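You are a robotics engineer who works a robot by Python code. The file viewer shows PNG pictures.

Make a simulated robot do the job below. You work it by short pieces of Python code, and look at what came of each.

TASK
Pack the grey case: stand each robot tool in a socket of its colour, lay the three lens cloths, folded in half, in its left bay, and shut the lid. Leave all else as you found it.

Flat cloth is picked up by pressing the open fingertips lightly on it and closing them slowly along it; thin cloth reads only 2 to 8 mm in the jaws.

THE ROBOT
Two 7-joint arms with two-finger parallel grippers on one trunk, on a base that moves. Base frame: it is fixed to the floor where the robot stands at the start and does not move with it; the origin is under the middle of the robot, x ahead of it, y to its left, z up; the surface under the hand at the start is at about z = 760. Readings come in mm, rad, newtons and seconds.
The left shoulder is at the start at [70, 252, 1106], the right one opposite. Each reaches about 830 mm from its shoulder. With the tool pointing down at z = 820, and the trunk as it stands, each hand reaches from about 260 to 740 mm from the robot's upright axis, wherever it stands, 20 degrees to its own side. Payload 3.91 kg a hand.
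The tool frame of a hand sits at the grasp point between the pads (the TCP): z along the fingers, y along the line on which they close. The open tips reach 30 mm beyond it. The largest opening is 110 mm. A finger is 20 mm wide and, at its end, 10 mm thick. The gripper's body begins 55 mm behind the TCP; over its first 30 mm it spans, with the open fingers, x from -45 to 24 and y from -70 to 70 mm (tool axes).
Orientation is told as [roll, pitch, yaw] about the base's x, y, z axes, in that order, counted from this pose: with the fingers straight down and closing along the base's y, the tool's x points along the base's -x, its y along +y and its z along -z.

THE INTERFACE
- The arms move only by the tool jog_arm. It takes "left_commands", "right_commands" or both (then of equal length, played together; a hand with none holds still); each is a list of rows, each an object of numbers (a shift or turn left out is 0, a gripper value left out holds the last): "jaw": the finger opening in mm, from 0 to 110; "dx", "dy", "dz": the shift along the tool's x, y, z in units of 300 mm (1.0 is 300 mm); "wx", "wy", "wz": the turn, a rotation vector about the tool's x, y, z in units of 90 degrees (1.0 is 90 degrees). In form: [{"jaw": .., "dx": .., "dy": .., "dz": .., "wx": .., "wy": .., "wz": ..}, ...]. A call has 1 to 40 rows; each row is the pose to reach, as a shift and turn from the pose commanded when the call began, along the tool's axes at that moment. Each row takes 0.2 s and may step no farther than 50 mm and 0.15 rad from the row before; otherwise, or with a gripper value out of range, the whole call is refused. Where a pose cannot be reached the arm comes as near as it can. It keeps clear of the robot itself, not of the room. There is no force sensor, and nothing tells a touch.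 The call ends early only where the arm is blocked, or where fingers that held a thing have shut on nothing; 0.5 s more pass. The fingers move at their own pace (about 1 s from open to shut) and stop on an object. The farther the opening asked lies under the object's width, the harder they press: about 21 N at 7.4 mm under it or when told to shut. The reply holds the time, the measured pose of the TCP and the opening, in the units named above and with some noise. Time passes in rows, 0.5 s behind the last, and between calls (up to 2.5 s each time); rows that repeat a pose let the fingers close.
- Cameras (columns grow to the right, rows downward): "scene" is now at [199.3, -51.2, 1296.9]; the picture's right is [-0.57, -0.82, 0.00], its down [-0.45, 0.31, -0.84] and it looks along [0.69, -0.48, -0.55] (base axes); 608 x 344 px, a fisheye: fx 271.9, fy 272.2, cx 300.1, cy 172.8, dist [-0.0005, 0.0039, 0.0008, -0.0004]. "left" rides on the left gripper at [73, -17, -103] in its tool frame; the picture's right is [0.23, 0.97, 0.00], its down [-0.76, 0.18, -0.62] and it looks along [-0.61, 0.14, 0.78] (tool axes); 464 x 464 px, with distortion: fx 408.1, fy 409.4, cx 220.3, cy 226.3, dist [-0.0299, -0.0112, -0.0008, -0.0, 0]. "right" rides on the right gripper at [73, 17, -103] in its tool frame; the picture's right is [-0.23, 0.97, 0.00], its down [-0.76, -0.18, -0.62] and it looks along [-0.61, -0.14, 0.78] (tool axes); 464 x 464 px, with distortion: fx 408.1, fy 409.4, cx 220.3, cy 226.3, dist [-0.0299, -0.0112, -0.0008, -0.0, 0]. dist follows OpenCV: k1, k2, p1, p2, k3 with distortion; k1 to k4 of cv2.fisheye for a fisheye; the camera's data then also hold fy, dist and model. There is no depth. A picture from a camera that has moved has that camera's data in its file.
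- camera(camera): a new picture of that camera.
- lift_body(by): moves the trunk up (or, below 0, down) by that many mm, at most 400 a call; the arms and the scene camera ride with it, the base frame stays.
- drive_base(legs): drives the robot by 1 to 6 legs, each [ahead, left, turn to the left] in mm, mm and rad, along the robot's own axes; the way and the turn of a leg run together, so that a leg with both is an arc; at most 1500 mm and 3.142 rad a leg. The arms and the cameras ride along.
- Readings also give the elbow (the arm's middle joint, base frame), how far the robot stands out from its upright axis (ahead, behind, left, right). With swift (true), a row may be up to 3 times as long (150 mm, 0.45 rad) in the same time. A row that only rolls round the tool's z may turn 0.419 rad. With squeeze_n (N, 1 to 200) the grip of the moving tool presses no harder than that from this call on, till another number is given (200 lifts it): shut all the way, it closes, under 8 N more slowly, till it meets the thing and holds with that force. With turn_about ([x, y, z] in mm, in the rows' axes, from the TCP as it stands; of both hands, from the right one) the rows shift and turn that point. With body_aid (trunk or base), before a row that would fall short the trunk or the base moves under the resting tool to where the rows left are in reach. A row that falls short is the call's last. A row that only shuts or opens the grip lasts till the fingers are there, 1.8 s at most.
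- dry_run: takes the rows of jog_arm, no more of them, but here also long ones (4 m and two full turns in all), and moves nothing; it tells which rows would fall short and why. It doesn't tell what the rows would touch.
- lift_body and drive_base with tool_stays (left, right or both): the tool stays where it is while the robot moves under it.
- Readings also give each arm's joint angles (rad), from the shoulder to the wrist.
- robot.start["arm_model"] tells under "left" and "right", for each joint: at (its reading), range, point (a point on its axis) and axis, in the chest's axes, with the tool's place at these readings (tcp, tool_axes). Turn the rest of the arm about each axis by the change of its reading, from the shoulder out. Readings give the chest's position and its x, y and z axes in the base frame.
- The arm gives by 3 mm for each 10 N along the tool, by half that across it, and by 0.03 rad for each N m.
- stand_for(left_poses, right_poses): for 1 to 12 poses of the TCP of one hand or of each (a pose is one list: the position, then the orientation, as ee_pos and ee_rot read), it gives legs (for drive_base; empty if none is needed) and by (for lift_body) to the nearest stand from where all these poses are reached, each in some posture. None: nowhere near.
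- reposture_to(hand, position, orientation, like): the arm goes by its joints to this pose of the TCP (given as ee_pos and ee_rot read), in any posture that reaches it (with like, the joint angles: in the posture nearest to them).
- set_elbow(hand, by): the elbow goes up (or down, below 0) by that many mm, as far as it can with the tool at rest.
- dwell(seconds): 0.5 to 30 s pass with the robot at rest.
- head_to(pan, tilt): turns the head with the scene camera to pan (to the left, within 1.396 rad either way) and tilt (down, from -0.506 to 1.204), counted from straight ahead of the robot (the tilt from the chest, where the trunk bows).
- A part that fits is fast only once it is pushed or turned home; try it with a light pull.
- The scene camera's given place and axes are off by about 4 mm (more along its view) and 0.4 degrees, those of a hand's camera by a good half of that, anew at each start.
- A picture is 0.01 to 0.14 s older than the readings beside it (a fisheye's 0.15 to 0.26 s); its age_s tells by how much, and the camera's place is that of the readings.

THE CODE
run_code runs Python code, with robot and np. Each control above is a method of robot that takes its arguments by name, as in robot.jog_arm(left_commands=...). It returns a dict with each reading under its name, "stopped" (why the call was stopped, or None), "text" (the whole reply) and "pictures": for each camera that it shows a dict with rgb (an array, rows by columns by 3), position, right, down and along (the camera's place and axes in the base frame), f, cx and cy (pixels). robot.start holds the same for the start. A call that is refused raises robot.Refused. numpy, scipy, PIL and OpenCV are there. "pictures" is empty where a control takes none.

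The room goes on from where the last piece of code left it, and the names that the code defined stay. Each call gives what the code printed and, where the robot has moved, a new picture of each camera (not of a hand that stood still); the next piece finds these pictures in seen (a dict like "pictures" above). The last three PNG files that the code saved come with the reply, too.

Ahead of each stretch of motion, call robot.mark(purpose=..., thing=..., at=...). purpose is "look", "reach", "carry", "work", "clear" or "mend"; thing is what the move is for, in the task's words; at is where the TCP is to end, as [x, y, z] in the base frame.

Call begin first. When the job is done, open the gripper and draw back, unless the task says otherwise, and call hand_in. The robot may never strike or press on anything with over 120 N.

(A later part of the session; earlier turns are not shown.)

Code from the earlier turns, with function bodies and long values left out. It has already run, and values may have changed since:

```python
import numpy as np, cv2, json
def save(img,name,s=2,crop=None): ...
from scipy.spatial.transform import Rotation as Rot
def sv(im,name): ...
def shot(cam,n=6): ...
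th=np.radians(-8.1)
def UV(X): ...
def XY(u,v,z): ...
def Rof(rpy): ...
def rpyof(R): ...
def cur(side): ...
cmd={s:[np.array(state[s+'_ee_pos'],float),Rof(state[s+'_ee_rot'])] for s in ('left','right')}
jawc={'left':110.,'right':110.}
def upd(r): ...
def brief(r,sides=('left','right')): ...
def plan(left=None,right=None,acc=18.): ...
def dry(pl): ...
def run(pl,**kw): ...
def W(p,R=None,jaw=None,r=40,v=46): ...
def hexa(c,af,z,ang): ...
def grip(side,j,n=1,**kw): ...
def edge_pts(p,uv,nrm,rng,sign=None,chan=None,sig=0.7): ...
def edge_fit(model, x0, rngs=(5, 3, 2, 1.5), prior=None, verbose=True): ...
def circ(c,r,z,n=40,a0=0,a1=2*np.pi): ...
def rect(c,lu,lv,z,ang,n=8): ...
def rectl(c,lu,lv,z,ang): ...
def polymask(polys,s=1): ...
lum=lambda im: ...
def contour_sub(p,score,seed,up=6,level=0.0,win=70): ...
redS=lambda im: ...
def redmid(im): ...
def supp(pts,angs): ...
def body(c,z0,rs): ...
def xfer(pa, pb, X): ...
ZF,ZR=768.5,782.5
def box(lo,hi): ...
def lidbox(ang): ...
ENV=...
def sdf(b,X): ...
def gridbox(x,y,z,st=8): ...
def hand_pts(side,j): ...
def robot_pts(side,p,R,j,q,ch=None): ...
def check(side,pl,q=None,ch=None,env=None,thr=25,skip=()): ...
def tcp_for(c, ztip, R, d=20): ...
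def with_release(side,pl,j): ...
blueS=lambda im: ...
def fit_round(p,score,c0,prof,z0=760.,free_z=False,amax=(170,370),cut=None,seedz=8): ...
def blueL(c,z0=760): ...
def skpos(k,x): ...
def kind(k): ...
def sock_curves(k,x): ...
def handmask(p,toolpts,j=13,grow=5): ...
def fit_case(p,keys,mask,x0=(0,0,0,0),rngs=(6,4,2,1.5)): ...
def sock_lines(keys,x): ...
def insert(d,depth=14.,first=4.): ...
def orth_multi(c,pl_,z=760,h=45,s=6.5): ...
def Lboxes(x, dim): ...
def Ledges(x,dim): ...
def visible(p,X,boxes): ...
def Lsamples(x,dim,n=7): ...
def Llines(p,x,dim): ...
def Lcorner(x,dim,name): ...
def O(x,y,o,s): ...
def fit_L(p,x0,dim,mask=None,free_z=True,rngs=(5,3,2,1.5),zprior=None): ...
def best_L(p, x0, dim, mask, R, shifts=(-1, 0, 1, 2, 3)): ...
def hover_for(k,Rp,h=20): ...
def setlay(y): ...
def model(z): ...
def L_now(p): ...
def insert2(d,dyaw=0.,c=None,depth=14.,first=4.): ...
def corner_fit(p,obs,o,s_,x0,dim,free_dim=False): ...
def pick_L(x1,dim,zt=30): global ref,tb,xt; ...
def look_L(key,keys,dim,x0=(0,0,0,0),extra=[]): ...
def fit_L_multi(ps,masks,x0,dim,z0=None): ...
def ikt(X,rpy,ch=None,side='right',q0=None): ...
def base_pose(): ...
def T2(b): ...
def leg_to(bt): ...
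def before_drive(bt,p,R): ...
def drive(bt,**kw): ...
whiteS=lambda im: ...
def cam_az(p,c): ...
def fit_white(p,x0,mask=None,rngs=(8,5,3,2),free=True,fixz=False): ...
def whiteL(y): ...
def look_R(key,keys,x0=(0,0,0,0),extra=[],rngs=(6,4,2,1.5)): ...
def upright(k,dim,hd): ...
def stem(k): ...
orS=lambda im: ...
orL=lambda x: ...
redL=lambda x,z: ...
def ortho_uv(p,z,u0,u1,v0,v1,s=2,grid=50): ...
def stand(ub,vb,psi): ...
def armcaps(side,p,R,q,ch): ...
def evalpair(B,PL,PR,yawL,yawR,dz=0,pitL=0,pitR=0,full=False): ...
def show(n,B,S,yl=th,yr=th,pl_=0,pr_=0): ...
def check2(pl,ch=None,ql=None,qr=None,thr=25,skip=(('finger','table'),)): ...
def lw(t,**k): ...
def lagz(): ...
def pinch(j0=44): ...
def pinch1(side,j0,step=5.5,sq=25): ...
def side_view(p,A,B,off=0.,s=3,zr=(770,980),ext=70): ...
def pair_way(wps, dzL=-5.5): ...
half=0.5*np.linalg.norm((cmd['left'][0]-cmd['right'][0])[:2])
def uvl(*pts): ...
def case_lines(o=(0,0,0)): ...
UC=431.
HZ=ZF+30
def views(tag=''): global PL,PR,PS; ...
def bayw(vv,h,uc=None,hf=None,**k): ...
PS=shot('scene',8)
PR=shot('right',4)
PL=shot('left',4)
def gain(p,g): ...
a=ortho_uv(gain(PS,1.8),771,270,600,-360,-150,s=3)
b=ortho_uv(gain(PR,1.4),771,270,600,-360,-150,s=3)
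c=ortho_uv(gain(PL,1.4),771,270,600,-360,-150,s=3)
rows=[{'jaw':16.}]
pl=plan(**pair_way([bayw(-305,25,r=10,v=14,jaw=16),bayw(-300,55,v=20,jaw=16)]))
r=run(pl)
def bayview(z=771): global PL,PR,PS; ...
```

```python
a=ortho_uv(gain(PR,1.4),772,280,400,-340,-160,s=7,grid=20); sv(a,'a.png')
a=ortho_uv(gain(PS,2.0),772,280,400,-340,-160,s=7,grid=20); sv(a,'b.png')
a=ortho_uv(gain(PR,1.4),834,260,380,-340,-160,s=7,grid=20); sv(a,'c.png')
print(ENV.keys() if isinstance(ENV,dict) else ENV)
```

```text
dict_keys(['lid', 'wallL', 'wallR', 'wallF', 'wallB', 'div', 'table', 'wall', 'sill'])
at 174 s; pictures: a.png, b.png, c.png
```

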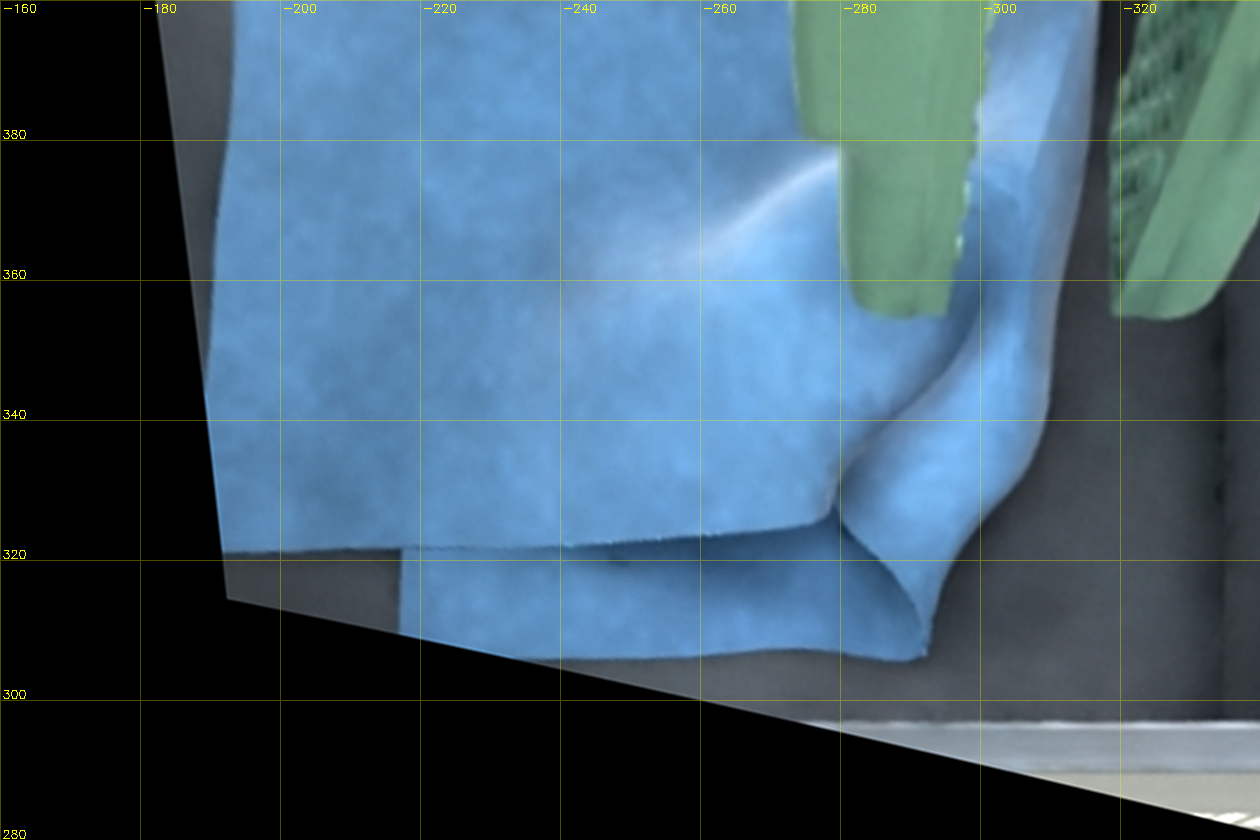

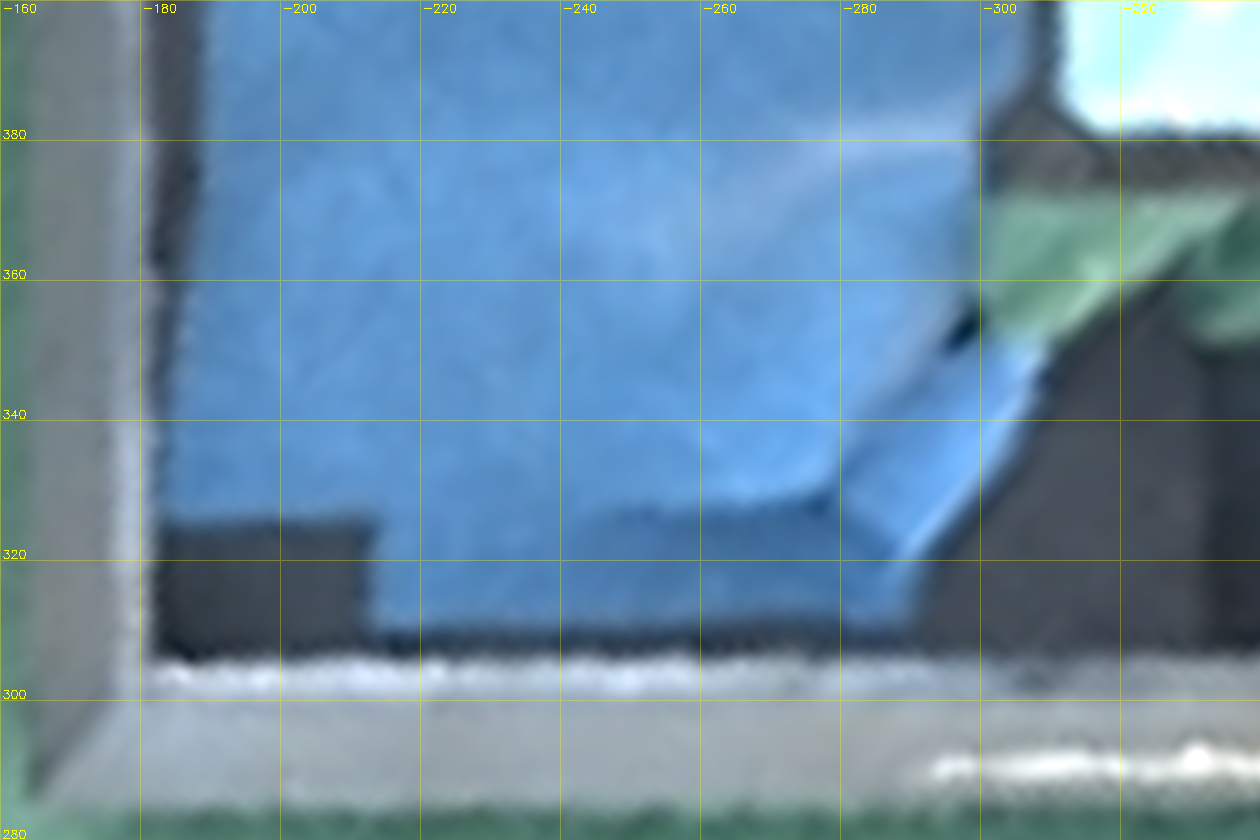

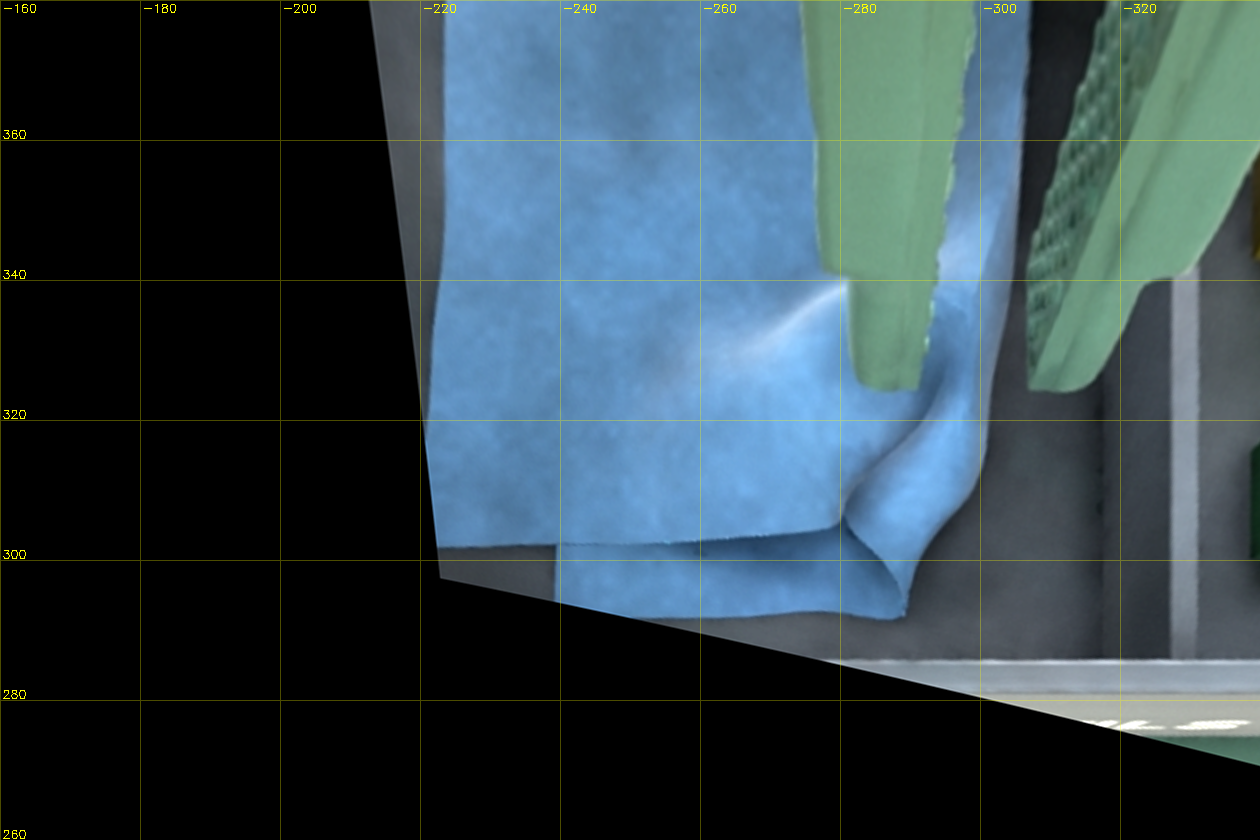

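```python
A_in=XY(334,-193,0); B_in=XY(306.5,-268,0); dAB=A_in-B_in; op=np.linalg.norm(dAB); ey_=dAB/op
yawm=np.arctan2(-ey_[0],ey_[1]); Rm=Rof((0,0,yawm))@Rot.from_rotvec([0,0.08,0]).as_matrix()
def tipw(h,sh=0.): return (A_in+B_in)/2+sh*ey_+[0,0,ZF+h]-30*Rm[:,2]
print(op,yawm-th,UV(tipw(0)),UV(Rm[:,2]))
pl=plan(right=[W(tipw(48),Rm,jaw=op,r=25,v=24),W(tipw(12),Rm,jaw=op,v=14)])
plb=dict(right=pl['right'],left=[(cmd['left'][0],cmd['left'][1],16)]*len(pl['right']))
check2(plb,thr=20); dry(pl)
for p,R,j in pl['right']: print(UV(p),j)
```

```text
79.88272654335228 -0.35144479400355155 [ 322.5 -231.3  798.4] [-0.1  0.  -1. ]
left end q [2.04, 0.12, -1.73, 1.08, -1.53, 1.41, -1.54] elbow [ 497.5  -66.7 1086.8] margin 0.52 err 0.0 close: {('finger', 'div'): (19, 8)}
right end q [2.15, 0.27, -1.97, 1.89, 1.6, -1.21, 1.3] elbow [  87.8 -472.8 1116.8] margin 0.59 err 0.0 close: {('finger', 'div'): (13, 1), ('finger', 'wallF'): (5, 8), ('finger', 'wallL'): (6, 6)}
arm gap (27, 8)
9 rows; dry: every row is in reach
[ 337.  -294.   852.9] 79.88272654335228
[ 334.1 -281.7  851.6] 79.88272654335228
[ 331.2 -269.   850.3] 79.88272654335228
[ 328.3 -256.3  849. ] 79.88272654335228
[ 325.7 -245.   846.7] 79.88272654335228
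[ 324.  -237.7  842.8] 79.88272654335228
[ 322.6 -231.7  832.7] 79.88272654335228
[ 322.5 -231.3  819.9] 79.88272654335228
[ 322.5 -231.3  810.4] 79.88272654335228
at 174 s; pictures: scene
```

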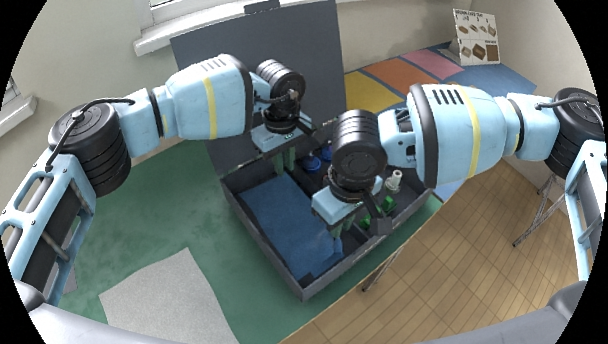

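```python
js=[20,32,46,60,74,80,80,80,80]
pl['right']=[(p,R,float(j)) for (p,R,_),j in zip(pl['right'],js)]
robot.mark(purpose='mend',thing='blue lens cloth',at=tipw(1,12).tolist())
r=run(pl)
PS=shot('scene',6); PR=shot('right',4)
save(PR['rgb'],'b.png',2); sv(ortho_uv(gain(PR,1.4),772,280,400,-340,-160,s=6,grid=20),'a.png'); print(cur('right')[0]-cmd['right'][0])
```

```text
t 176.2 stopped: None
  right [287.6, -274.1, 810.2] [0.002, 0.078, -0.496] open 80.3 q [2.16, 0.27, -1.98, 1.89, 1.6, -1.2, 1.3] elb [88.0, -471.9, 1117.0]
  base [28.6, 31.3, -0.782] chest [64.1, -6.1, 1114.1] out [660.0, 300.0, 340.0, 380.0]
[ 0.9  0.4 -0.2]
at 176 s; pictures: scene, right, b.png, a.png
```

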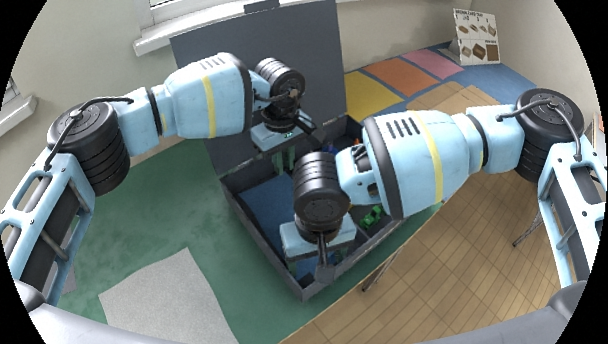

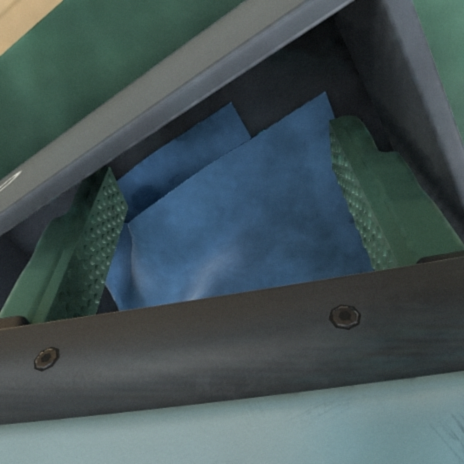

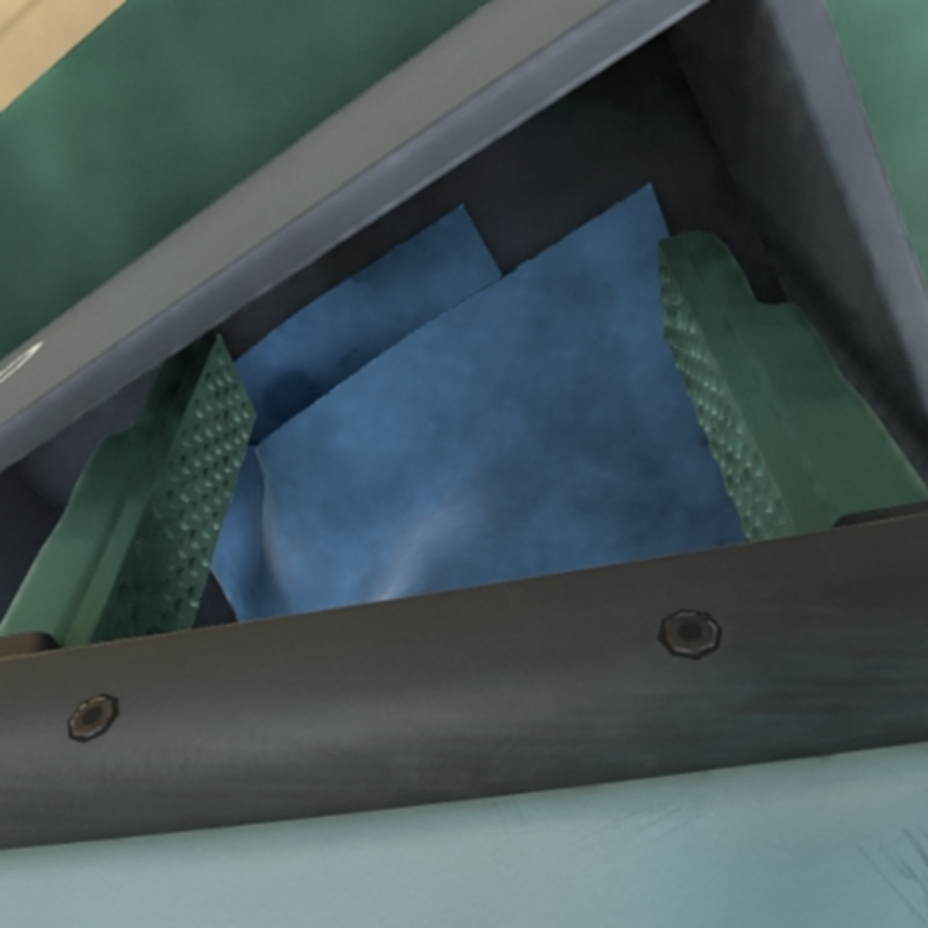

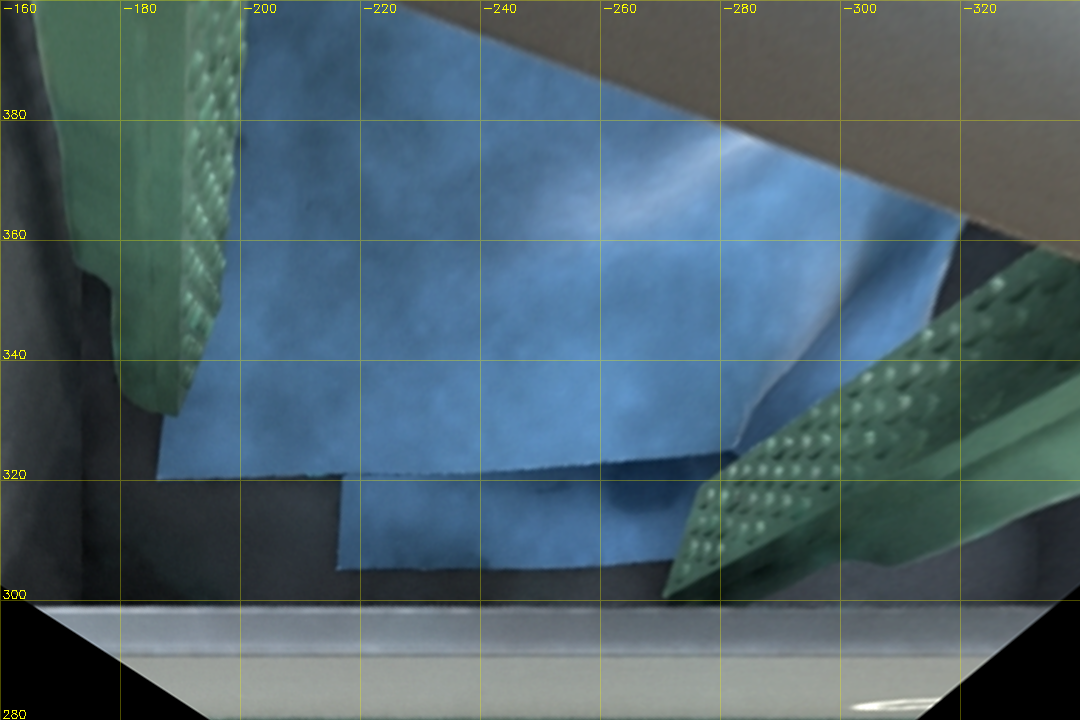

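```python
d0={'left':cur('left')[0]-cmd['left'][0],'right':np.array([0.6,0.3,0.0])}
r=run(plan(right=[W(tipw(2),Rm,jaw=80,v=6)])); print(lagz())
```

```text
t 177.0 stopped: None
  right [288.0, -274.3, 802.3] [0.0, 0.077, -0.496] open 80.3 q [2.14, 0.26, -2.0, 1.88, 1.58, -1.18, 1.3] elb [91.1, -469.9, 1115.8]
  base [28.6, 31.4, -0.782] chest [63.4, -5.4, 1117.5] out [660.0, 300.0, 340.0, 380.0]
{'left': [-0.4, 0.3, -0.4], 'right': [0.7, -0.1, 1.9]}
at 177 s; pictures: scene, right
```

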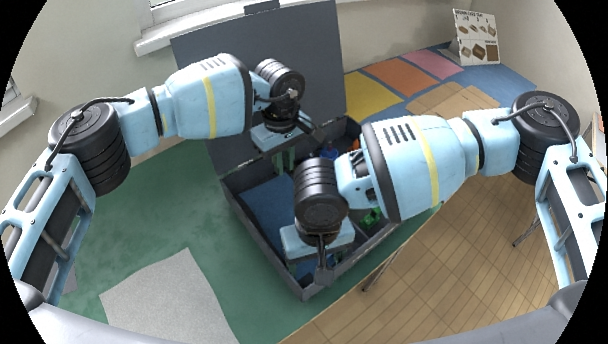

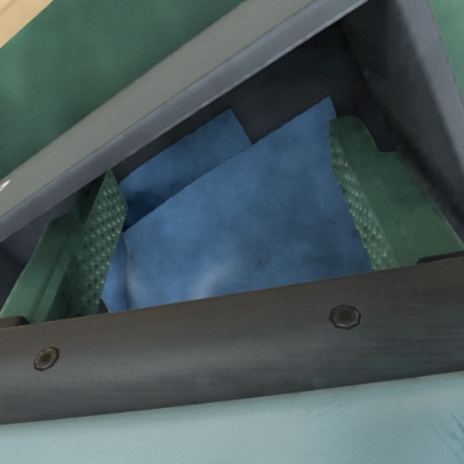

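```python
pl=dict(right=[(tipw(1.5,2*k),Rm,80.-4*k) for k in range(1,7)])
r=run(pl); print(lagz())
PR=shot('right',4); save(PR['rgb'],'b.png',2); sv(ortho_uv(gain(PR,1.4),772,280,400,-340,-160,s=6,grid=20),'a.png')
```

```text
t 178.4 stopped: None
  right [293.1, -264.4, 802.3] [-0.004, 0.079, -0.492] open 54.9 q [2.14, 0.23, -1.99, 1.86, 1.59, -1.19, 1.32] elb [98.9, -464.0, 1113.9]
  base [28.6, 31.3, -0.782] chest [63.3, -5.5, 1117.4] out [660.0, 300.0, 340.0, 360.0]
{'left': [-0.1, 0.1, 0.2], 'right': [0.1, -0.8, 2.4]}
at 178 s; pictures: scene, right, b.png, a.png
```

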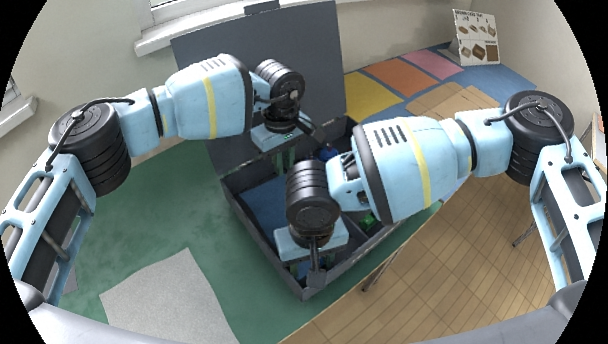

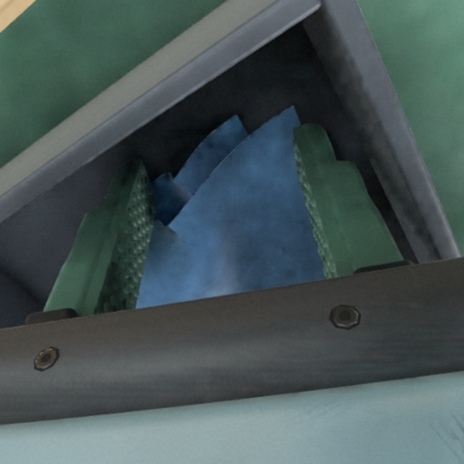

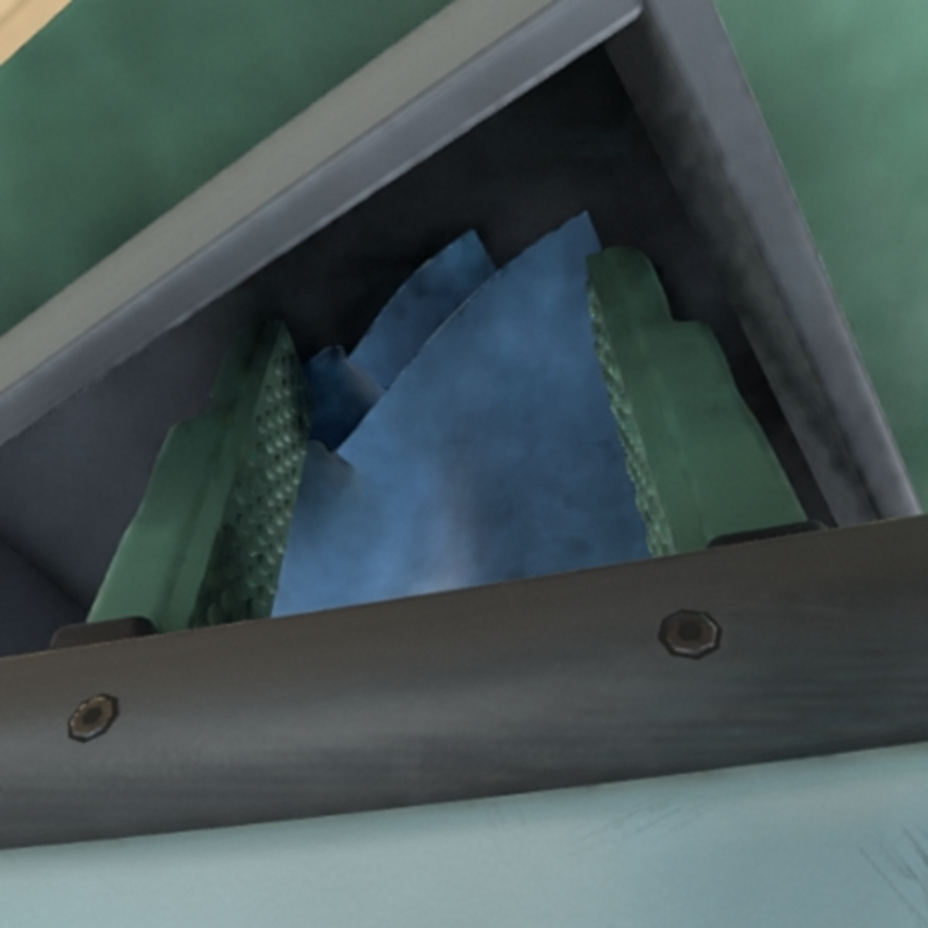

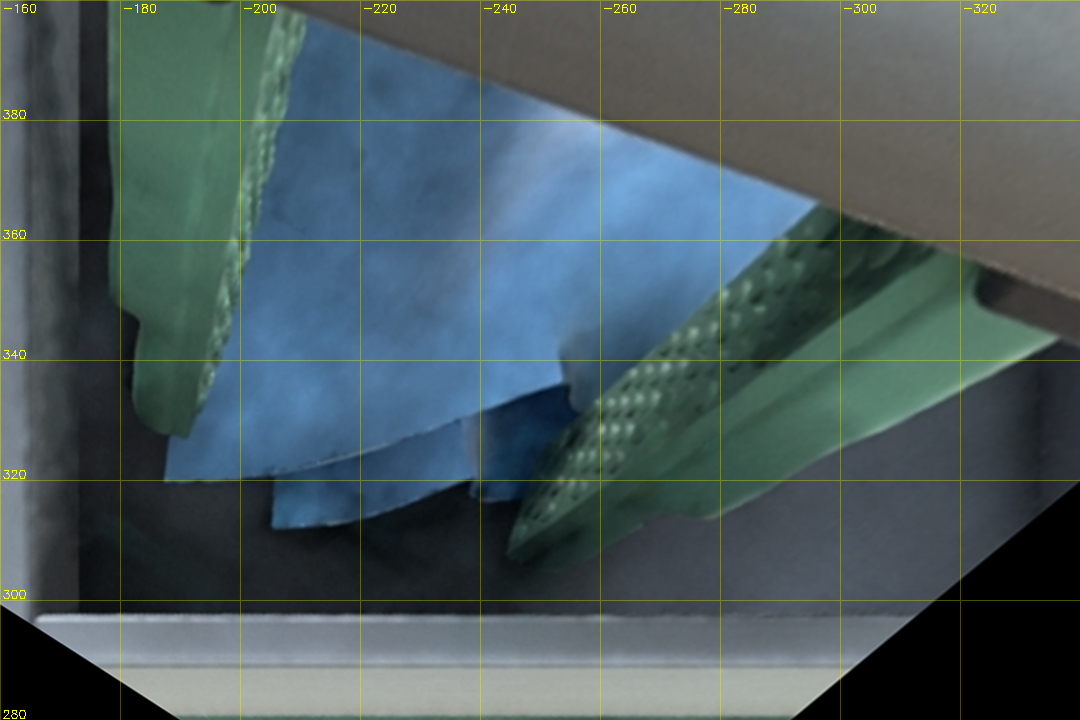

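```python
robot.mark(purpose='clear',thing='blue lens cloth',at=tipw(70,8).tolist())
pl=plan(right=[W(tipw(20,11),Rm,jaw=56,r=8,v=14),W(tipw(70,8),Rm,jaw=56,v=24)])
r=run(pl)
PS=shot('scene',6); PR=shot('right',4); save(PR['rgb'],'b.png',2); sv(ortho_uv(gain(PR,1.4),772,280,440,-340,-160,s=5,grid=20),'a.png')
```

```text
t 179.7 stopped: None
  right [290.8, -266.6, 868.4] [-0.002, 0.08, -0.492] open 54.6 q [2.26, 0.27, -1.9, 1.92, 1.72, -1.27, 1.3] elb [85.9, -469.9, 1153.0]
  base [28.6, 31.4, -0.782] chest [63.7, -5.8, 1116.2] out [660.0, 300.0, 340.0, 380.0]
at 180 s; pictures: scene, right, b.png, a.png
```

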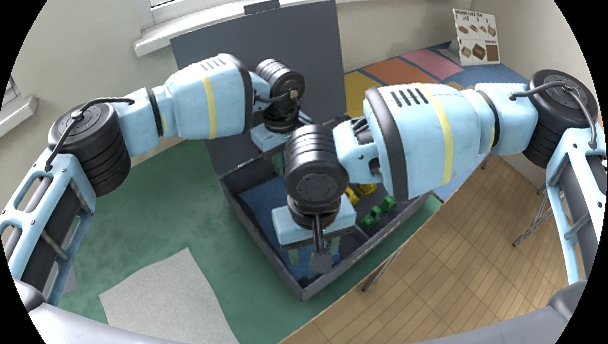

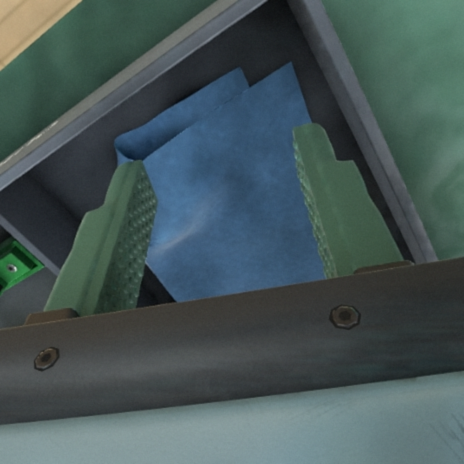

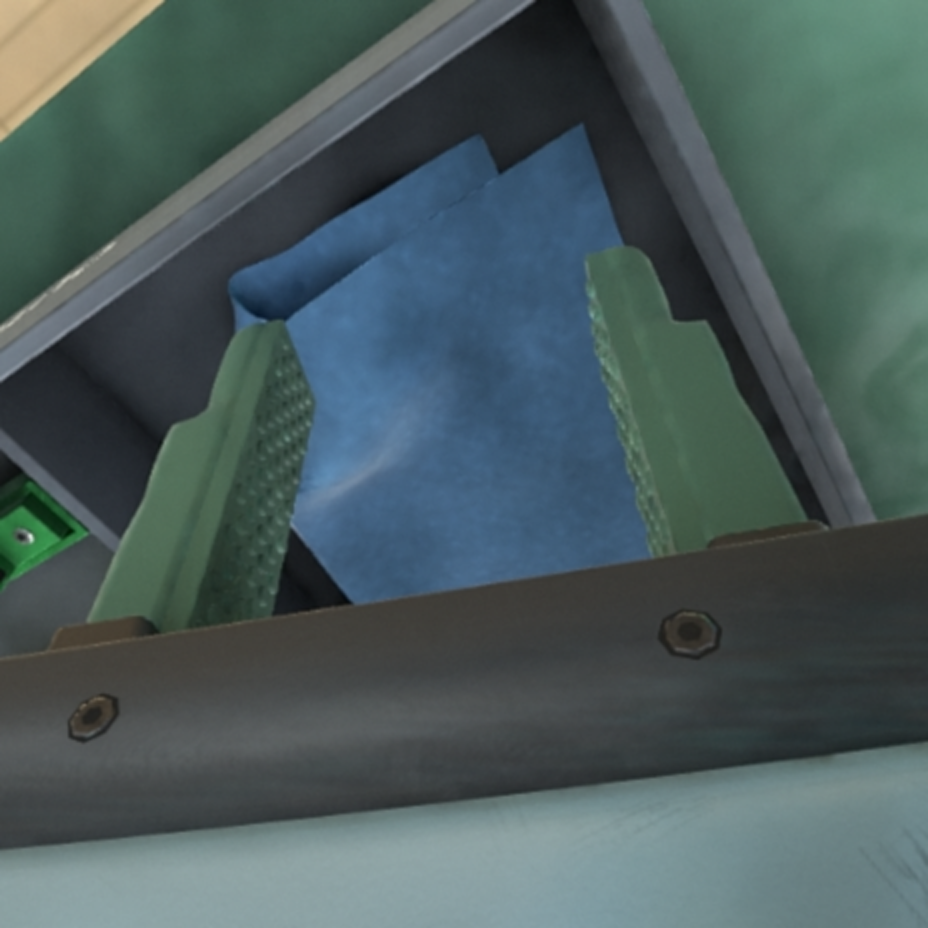

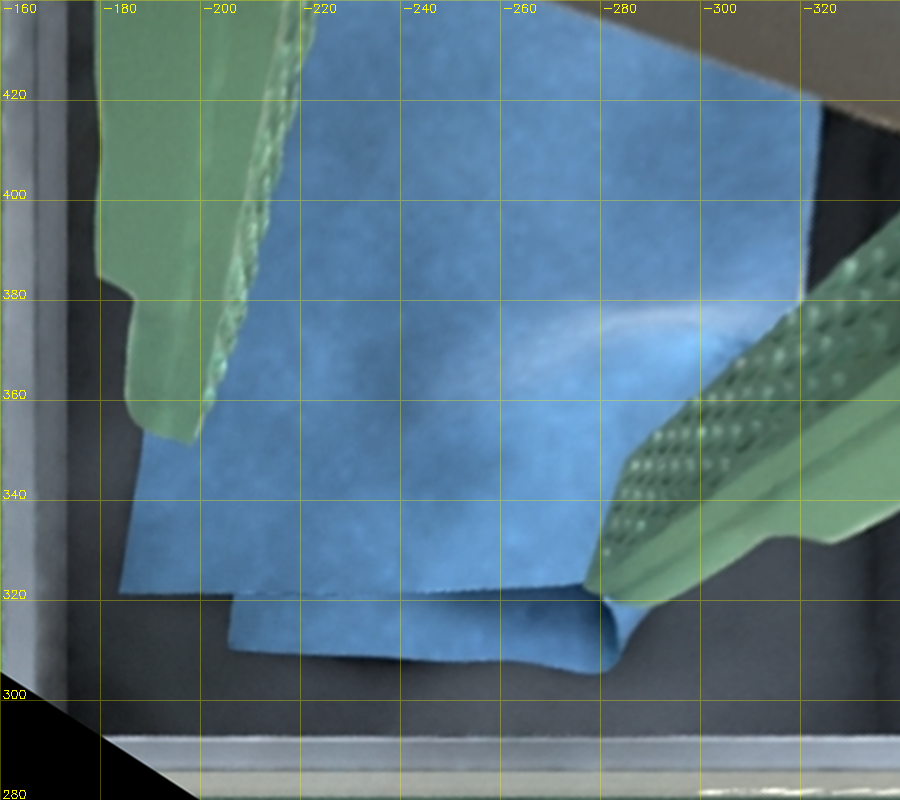

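```python
sv(ortho_uv(gain(PS,1.0),762,230,860,-160,560,s=1.6),'a.png')
B4=stand(0,50,0.0)
TL=XY(492,95,880-5.5); TR=XY(302,99,880); Rt=Rof((0,0,th))
pL,RL=before_drive(B4,TL,Rt); pR,RR=before_drive(B4,TR,Rt)
print(UV(pL),UV(pR),rpyof(RL))
cl=cmd['left'][0]; cr=cmd['right'][0]
pl=plan(left=[W(cl+[0,0,35]+0.15*(pL-cl)*[1,1,0],None,jaw=30,r=25),W(pL,RL,jaw=60)],right=[W(cr+[0,0,18]+0.2*(pR-cr)*[1,1,0],None,jaw=56,r=25),W(pR,RR,jaw=60)])
check2(pl); dry(pl)
for (p,R,j),(p2,R2,j2) in zip(pl['left'],pl['right']): print(UV(p),round(rpyof(R)[2],2),j,UV(p2),round(rpyof(R2)[2],2),j2)
```

```text
[ 445.2 -222.9  874.5] [ 295.3 -106.1  880. ] [ 0.   0.  -0.8]
left end q [2.11, 0.34, -1.73, 1.68, -1.56, 1.42, -1.81] elbow [ 541.5   -8.2 1110.4] margin 0.54 err 0.0 close: {('finger', 'div'): (24, 0), ('finger', 'wallL'): (18, 7)}
right end q [2.31, 0.01, -1.86, 2.05, 1.65, -1.22, 2.0] elbow [ 149.5 -407.4 1174.7] margin 0.41 err 0.0 close: {('finger', 'wallL'): (13, 0), ('finger', 'wallF'): (14, 0)}
arm gap (36, 5)
8 rows; dry: every row is in reach
[ 520.3 -296.7  858. ] -0.14 30.0 [ 323.5 -217.1  873.6] -0.49 56.0
[ 508.7 -285.3  878.2] -0.14 60.0 [ 318.4 -196.8  883.8] -0.49 60.0
[ 498.1 -274.9  881. ] -0.27 60.0 [ 314.4 -181.   885. ] -0.55 60.0
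[ 484.5 -261.5  879.5] -0.4 60.0 [ 309.4 -161.5  883.8] -0.61 60.0
[ 470.6 -247.8  877.7] -0.54 60.0 [ 304.4 -142.   882.4] -0.67 60.0
[ 457.4 -234.8  876.1] -0.67 60.0 [ 299.7 -123.3  881.2] -0.73 60.0
[ 448.7 -226.3  874.9] -0.75 60.0 [ 296.6 -111.   880.3] -0.77 60.0
[ 445.2 -222.9  874.5] -0.78 60.0 [ 295.3 -106.1  880. ] -0.78 60.0
at 180 s; pictures: scene, a.png
```

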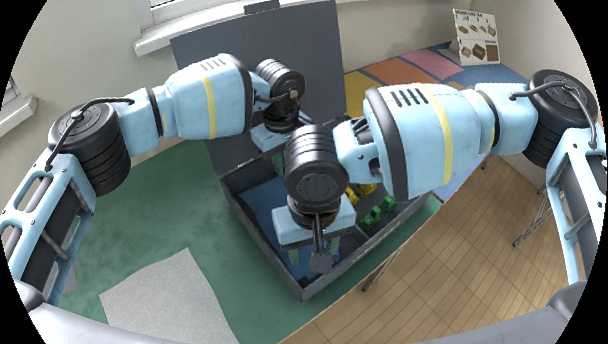

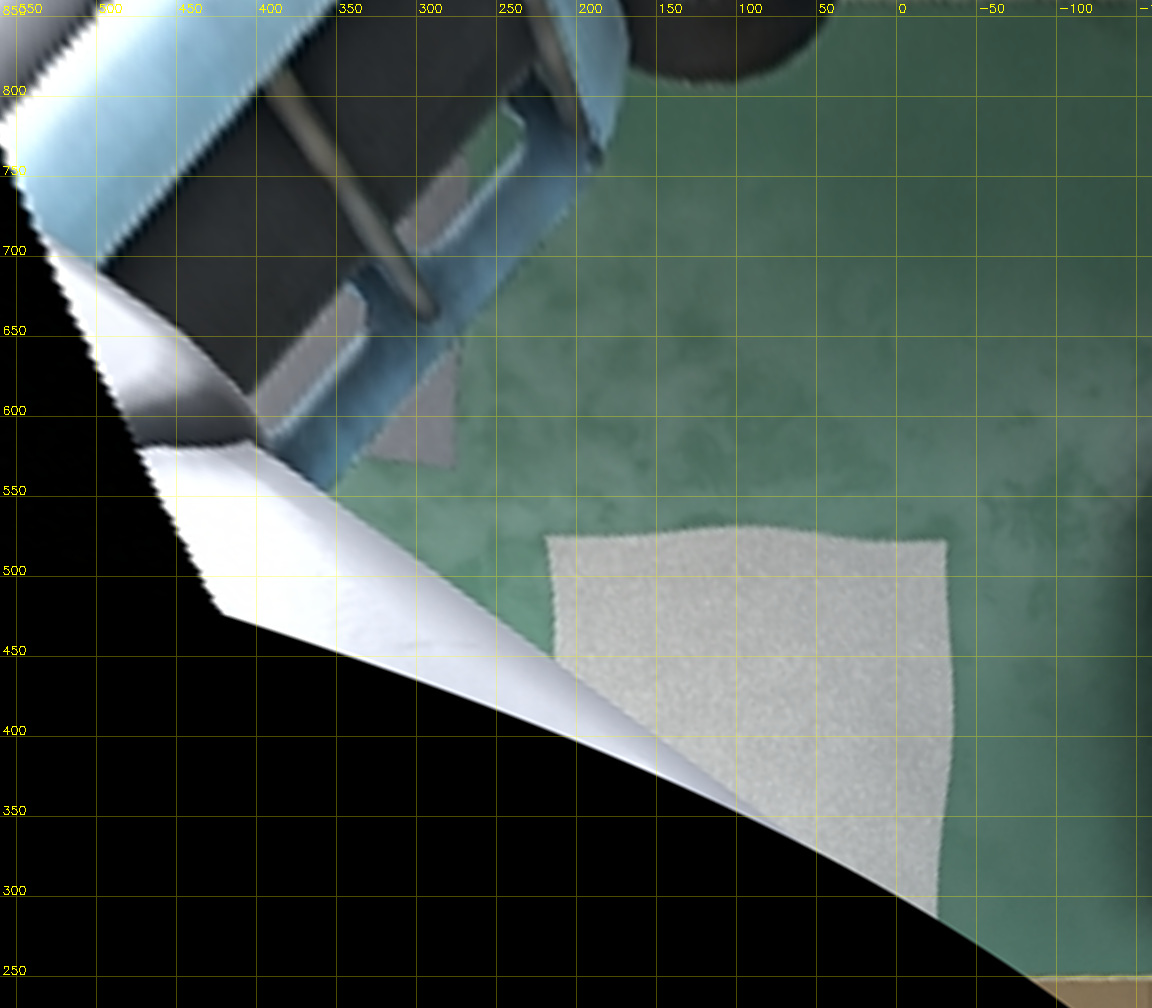

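```python
TL=XY(492,95,897-5.5); TR=XY(302,99,897)
pL,RL=before_drive(B4,TL,Rt); pR,RR=before_drive(B4,TR,Rt)
pl=plan(left=[W(cl+[0,0,35]+0.15*(pL-cl)*[1,1,0],None,jaw=30,r=25),W(pL,RL,jaw=60)],right=[W(cr+[0,0,18]+0.2*(pR-cr)*[1,1,0],None,jaw=56,r=25),W(pR,RR,jaw=60)])
robot.mark(purpose='reach',thing='white lens cloth',at=XY(302,99,794).tolist())
r=run(pl); r=drive(B4)
PS=shot('scene',6); PR=shot('right',4); PL=shot('left',4)
sv(np.hstack([ortho_uv(p,762,230,570,-60,250,s=2) for p in (PS,PR,PL)]),'a.png')
print(UV(cur('left')[0]),UV(cur('right')[0]))
```

```text
t 181.7 stopped: None
  left [409.6, -283.8, 891.5] [0.0, 0.0, -0.782] open 59.8 q [2.15, 0.34, -1.72, 1.68, -1.52, 1.44, -1.81] elb [541.9, -8.0, 1121.0]
  right [278.4, -145.6, 896.9] [-0.002, 0.004, -0.784] open 59.8 q [2.35, 0.01, -1.82, 2.05, 1.7, -1.23, 1.99] elb [146.0, -406.9, 1184.8]
  base [28.6, 31.3, -0.782] chest [64.0, -5.9, 1114.3] out [540.0, 300.0, 400.0, 310.0]
leg [-27.88, 6.81, 0.64]
t 183.9 stopped: None
  left [501.0, 23.3, 891.0] [0.0, 0.0, -0.143] open 59.8 q [2.15, 0.34, -1.72, 1.68, -1.52, 1.44, -1.81] elb [443.0, 323.8, 1121.1]
  right [313.8, 55.6, 896.9] [0.0, 0.004, -0.145] open 59.8 q [2.35, 0.01, -1.82, 2.05, 1.7, -1.23, 1.98] elb [363.0, -232.0, 1185.0]
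  base [7.0, 46.2, -0.144] chest [57.9, 40.8, 1114.4] out [540.0, 300.0, 400.0, 310.0]
   left cmd-meas [-0.7 -3.1  0.5] [0.0, 0.0, -0.001]
   right cmd-meas [-1.  -4.2  0.1] [-0.001, -0.004, 0.001]
[492.7  93.7 891. ] [302.8  99.3 896.9]
at 184 s; pictures: scene, right, left, a.png
```

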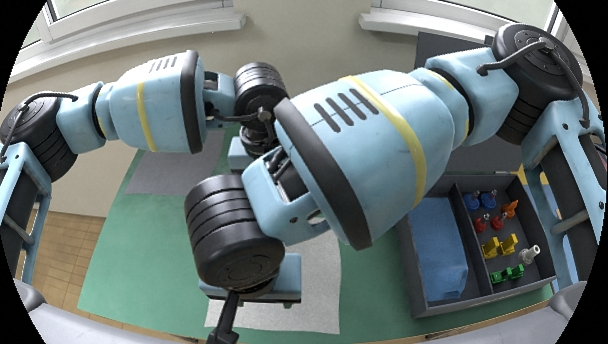

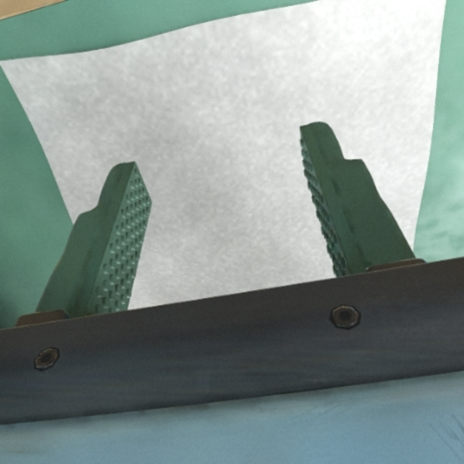

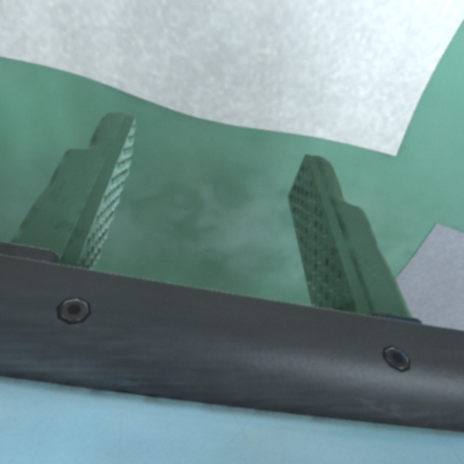

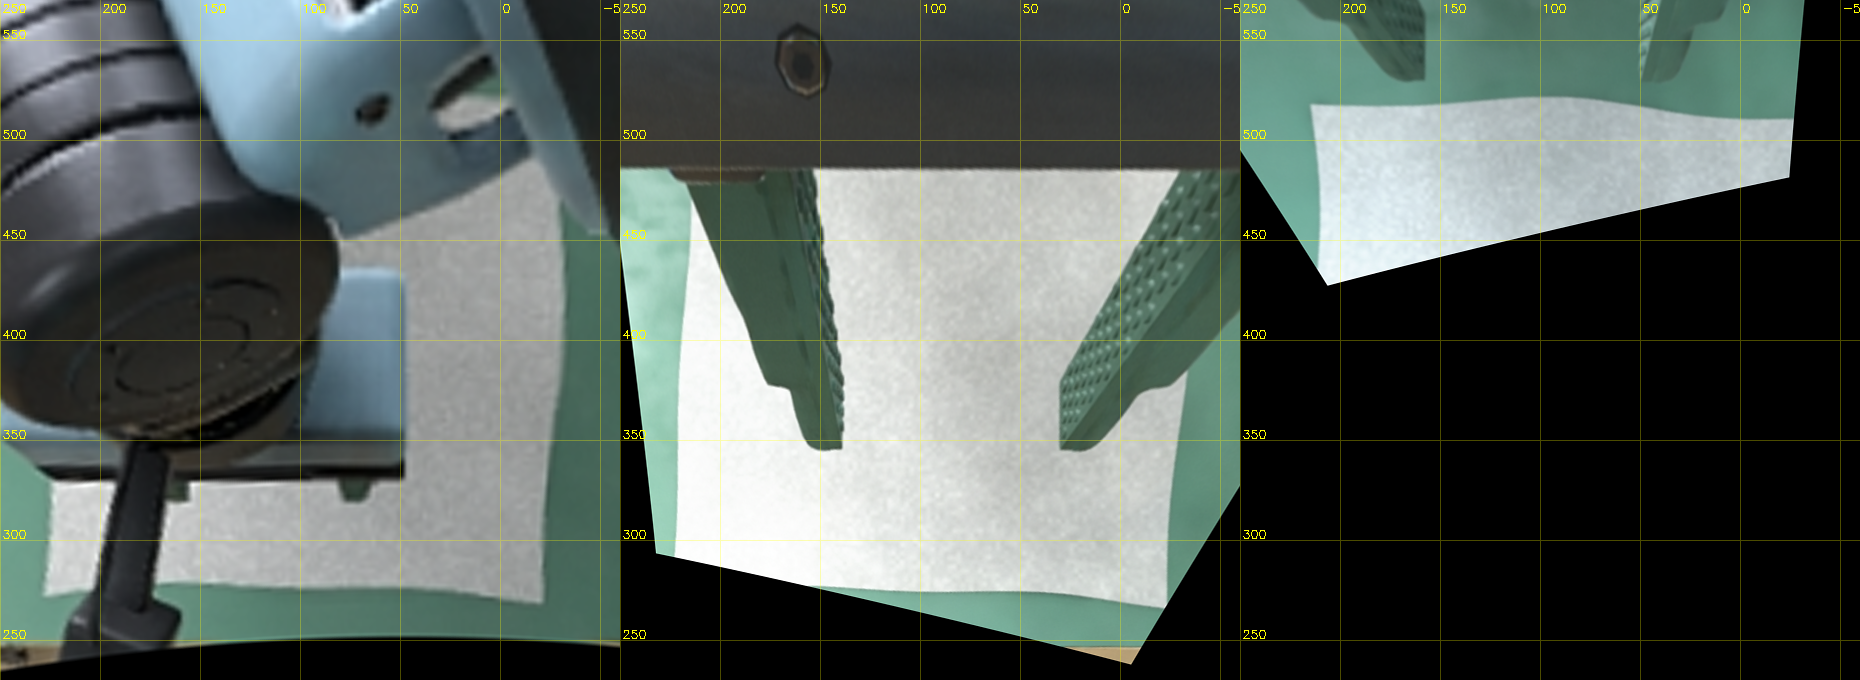

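```python
TL=XY(492,93,786); TR=XY(305,99,791)
yw=np.arctan2(*(TL-TR)[1::-1]); Rw=Rof((0,0,yw)); print(yw-th)
pl=plan(left=[W(TL+[0,0,16],Rw,jaw=60,r=5,v=34),W(TL,Rw,jaw=60,v=6)],right=[W(TR+[0,0,16],Rw,jaw=60,r=5,v=34),W(TR,Rw,jaw=60,v=6)])
check2(pl)
d0={'left':np.zeros(3),'right':np.zeros(3)}
r=run(pl); print(lagz())
```

```text
-0.032074557777300866
left end q [1.99, 0.3, -1.83, 1.61, -1.68, 1.29, -1.84] elbow [ 441.8  312.5 1064.9] margin 0.59 err 0.0 close: {}
right end q [2.18, -0.06, -2.04, 1.98, 1.47, -1.1, 2.06] elbow [ 373.1 -213.4 1122.3] margin 0.35 err 0.0 close: {}
arm gap (34, 3)
t 185.7 stopped: None
  left [500.1, 23.3, 788.4] [0.003, 0.0, -0.169] open 59.8 q [1.98, 0.3, -1.82, 1.61, -1.68, 1.3, -1.84] elb [441.0, 312.7, 1064.2]
  right [315.9, 55.5, 793.1] [0.0, -0.007, -0.17] open 59.5 q [2.18, -0.05, -2.03, 1.98, 1.46, -1.11, 2.06] elb [373.0, -213.0, 1122.1]
  base [7.0, 46.4, -0.143] chest [57.4, 41.3, 1114.5] out [540.0, 300.0, 390.0, 310.0]
{'left': [-0.1, 0.6, 2.4], 'right': [-0.0, 0.5, 2.1]}
at 186 s; pictures: scene, right, left
```

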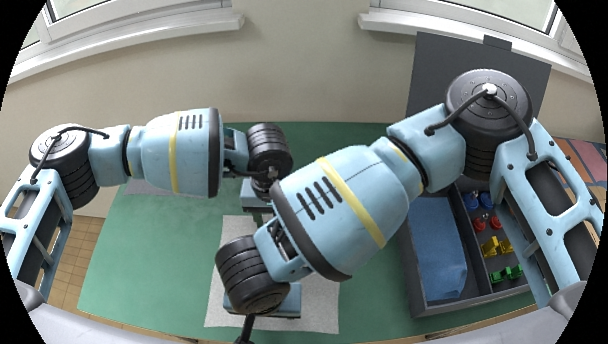

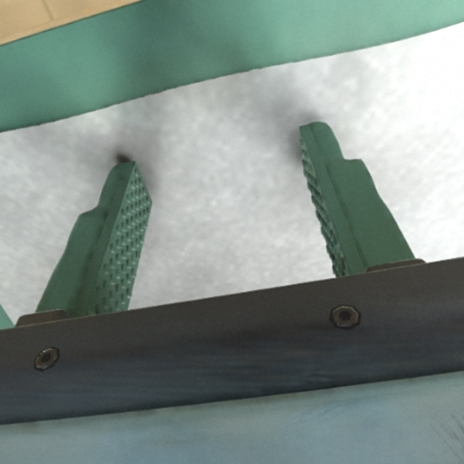

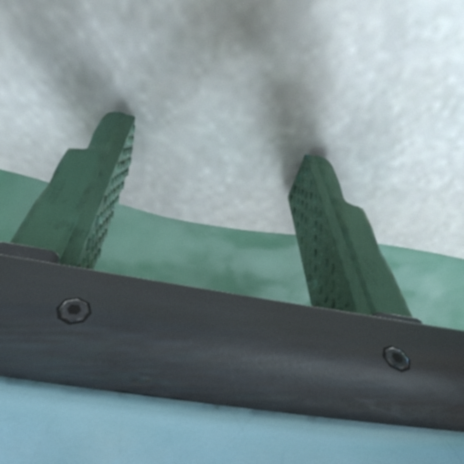

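```python
PS0=shot('scene',6); PR0=shot('right',3); PL0=shot('left',3)
robot.mark(purpose='work',thing='white lens cloth (pinch its middle line)',at=TR.tolist())
rows=[{'jaw':float(j)} for j in (56,52,48,44,40,36)]
r=robot.jog_arm(left_commands=rows,right_commands=rows,squeeze_n=25); upd(r); jawc['left']=jawc['right']=36; brief(r); print(lagz())
PS=shot('scene',6); PR=shot('right',3); PL=shot('left',3)
sv(np.hstack([ortho_uv(p,762,230,570,-60,250,s=2) for p in (PS0,PS)]),'a.png')
sv(np.vstack([np.hstack([PL0['rgb'],PR0['rgb']]),np.hstack([PL['rgb'],PR['rgb']])]),'b.png')
```

```text
t 187.6 stopped: None
  left [499.7, 22.6, 788.4] [0.004, -0.005, -0.171] open 35.6 q [1.98, 0.3, -1.82, 1.61, -1.69, 1.3, -1.84] elb [442.0, 313.0, 1064.0]
  right [316.0, 55.7, 793.0] [0.002, -0.005, -0.171] open 36.0 q [2.17, -0.05, -2.03, 1.98, 1.46, -1.11, 2.06] elb [373.0, -214.2, 1121.9]
  base [7.0, 46.4, -0.143] chest [57.4, 41.4, 1114.4] out [540.0, 300.0, 390.0, 310.0]
{'left': [-0.5, -0.1, 2.4], 'right': [0.1, 0.7, 2.0]}
at 188 s; pictures: scene, right, left, a.png, b.png
```

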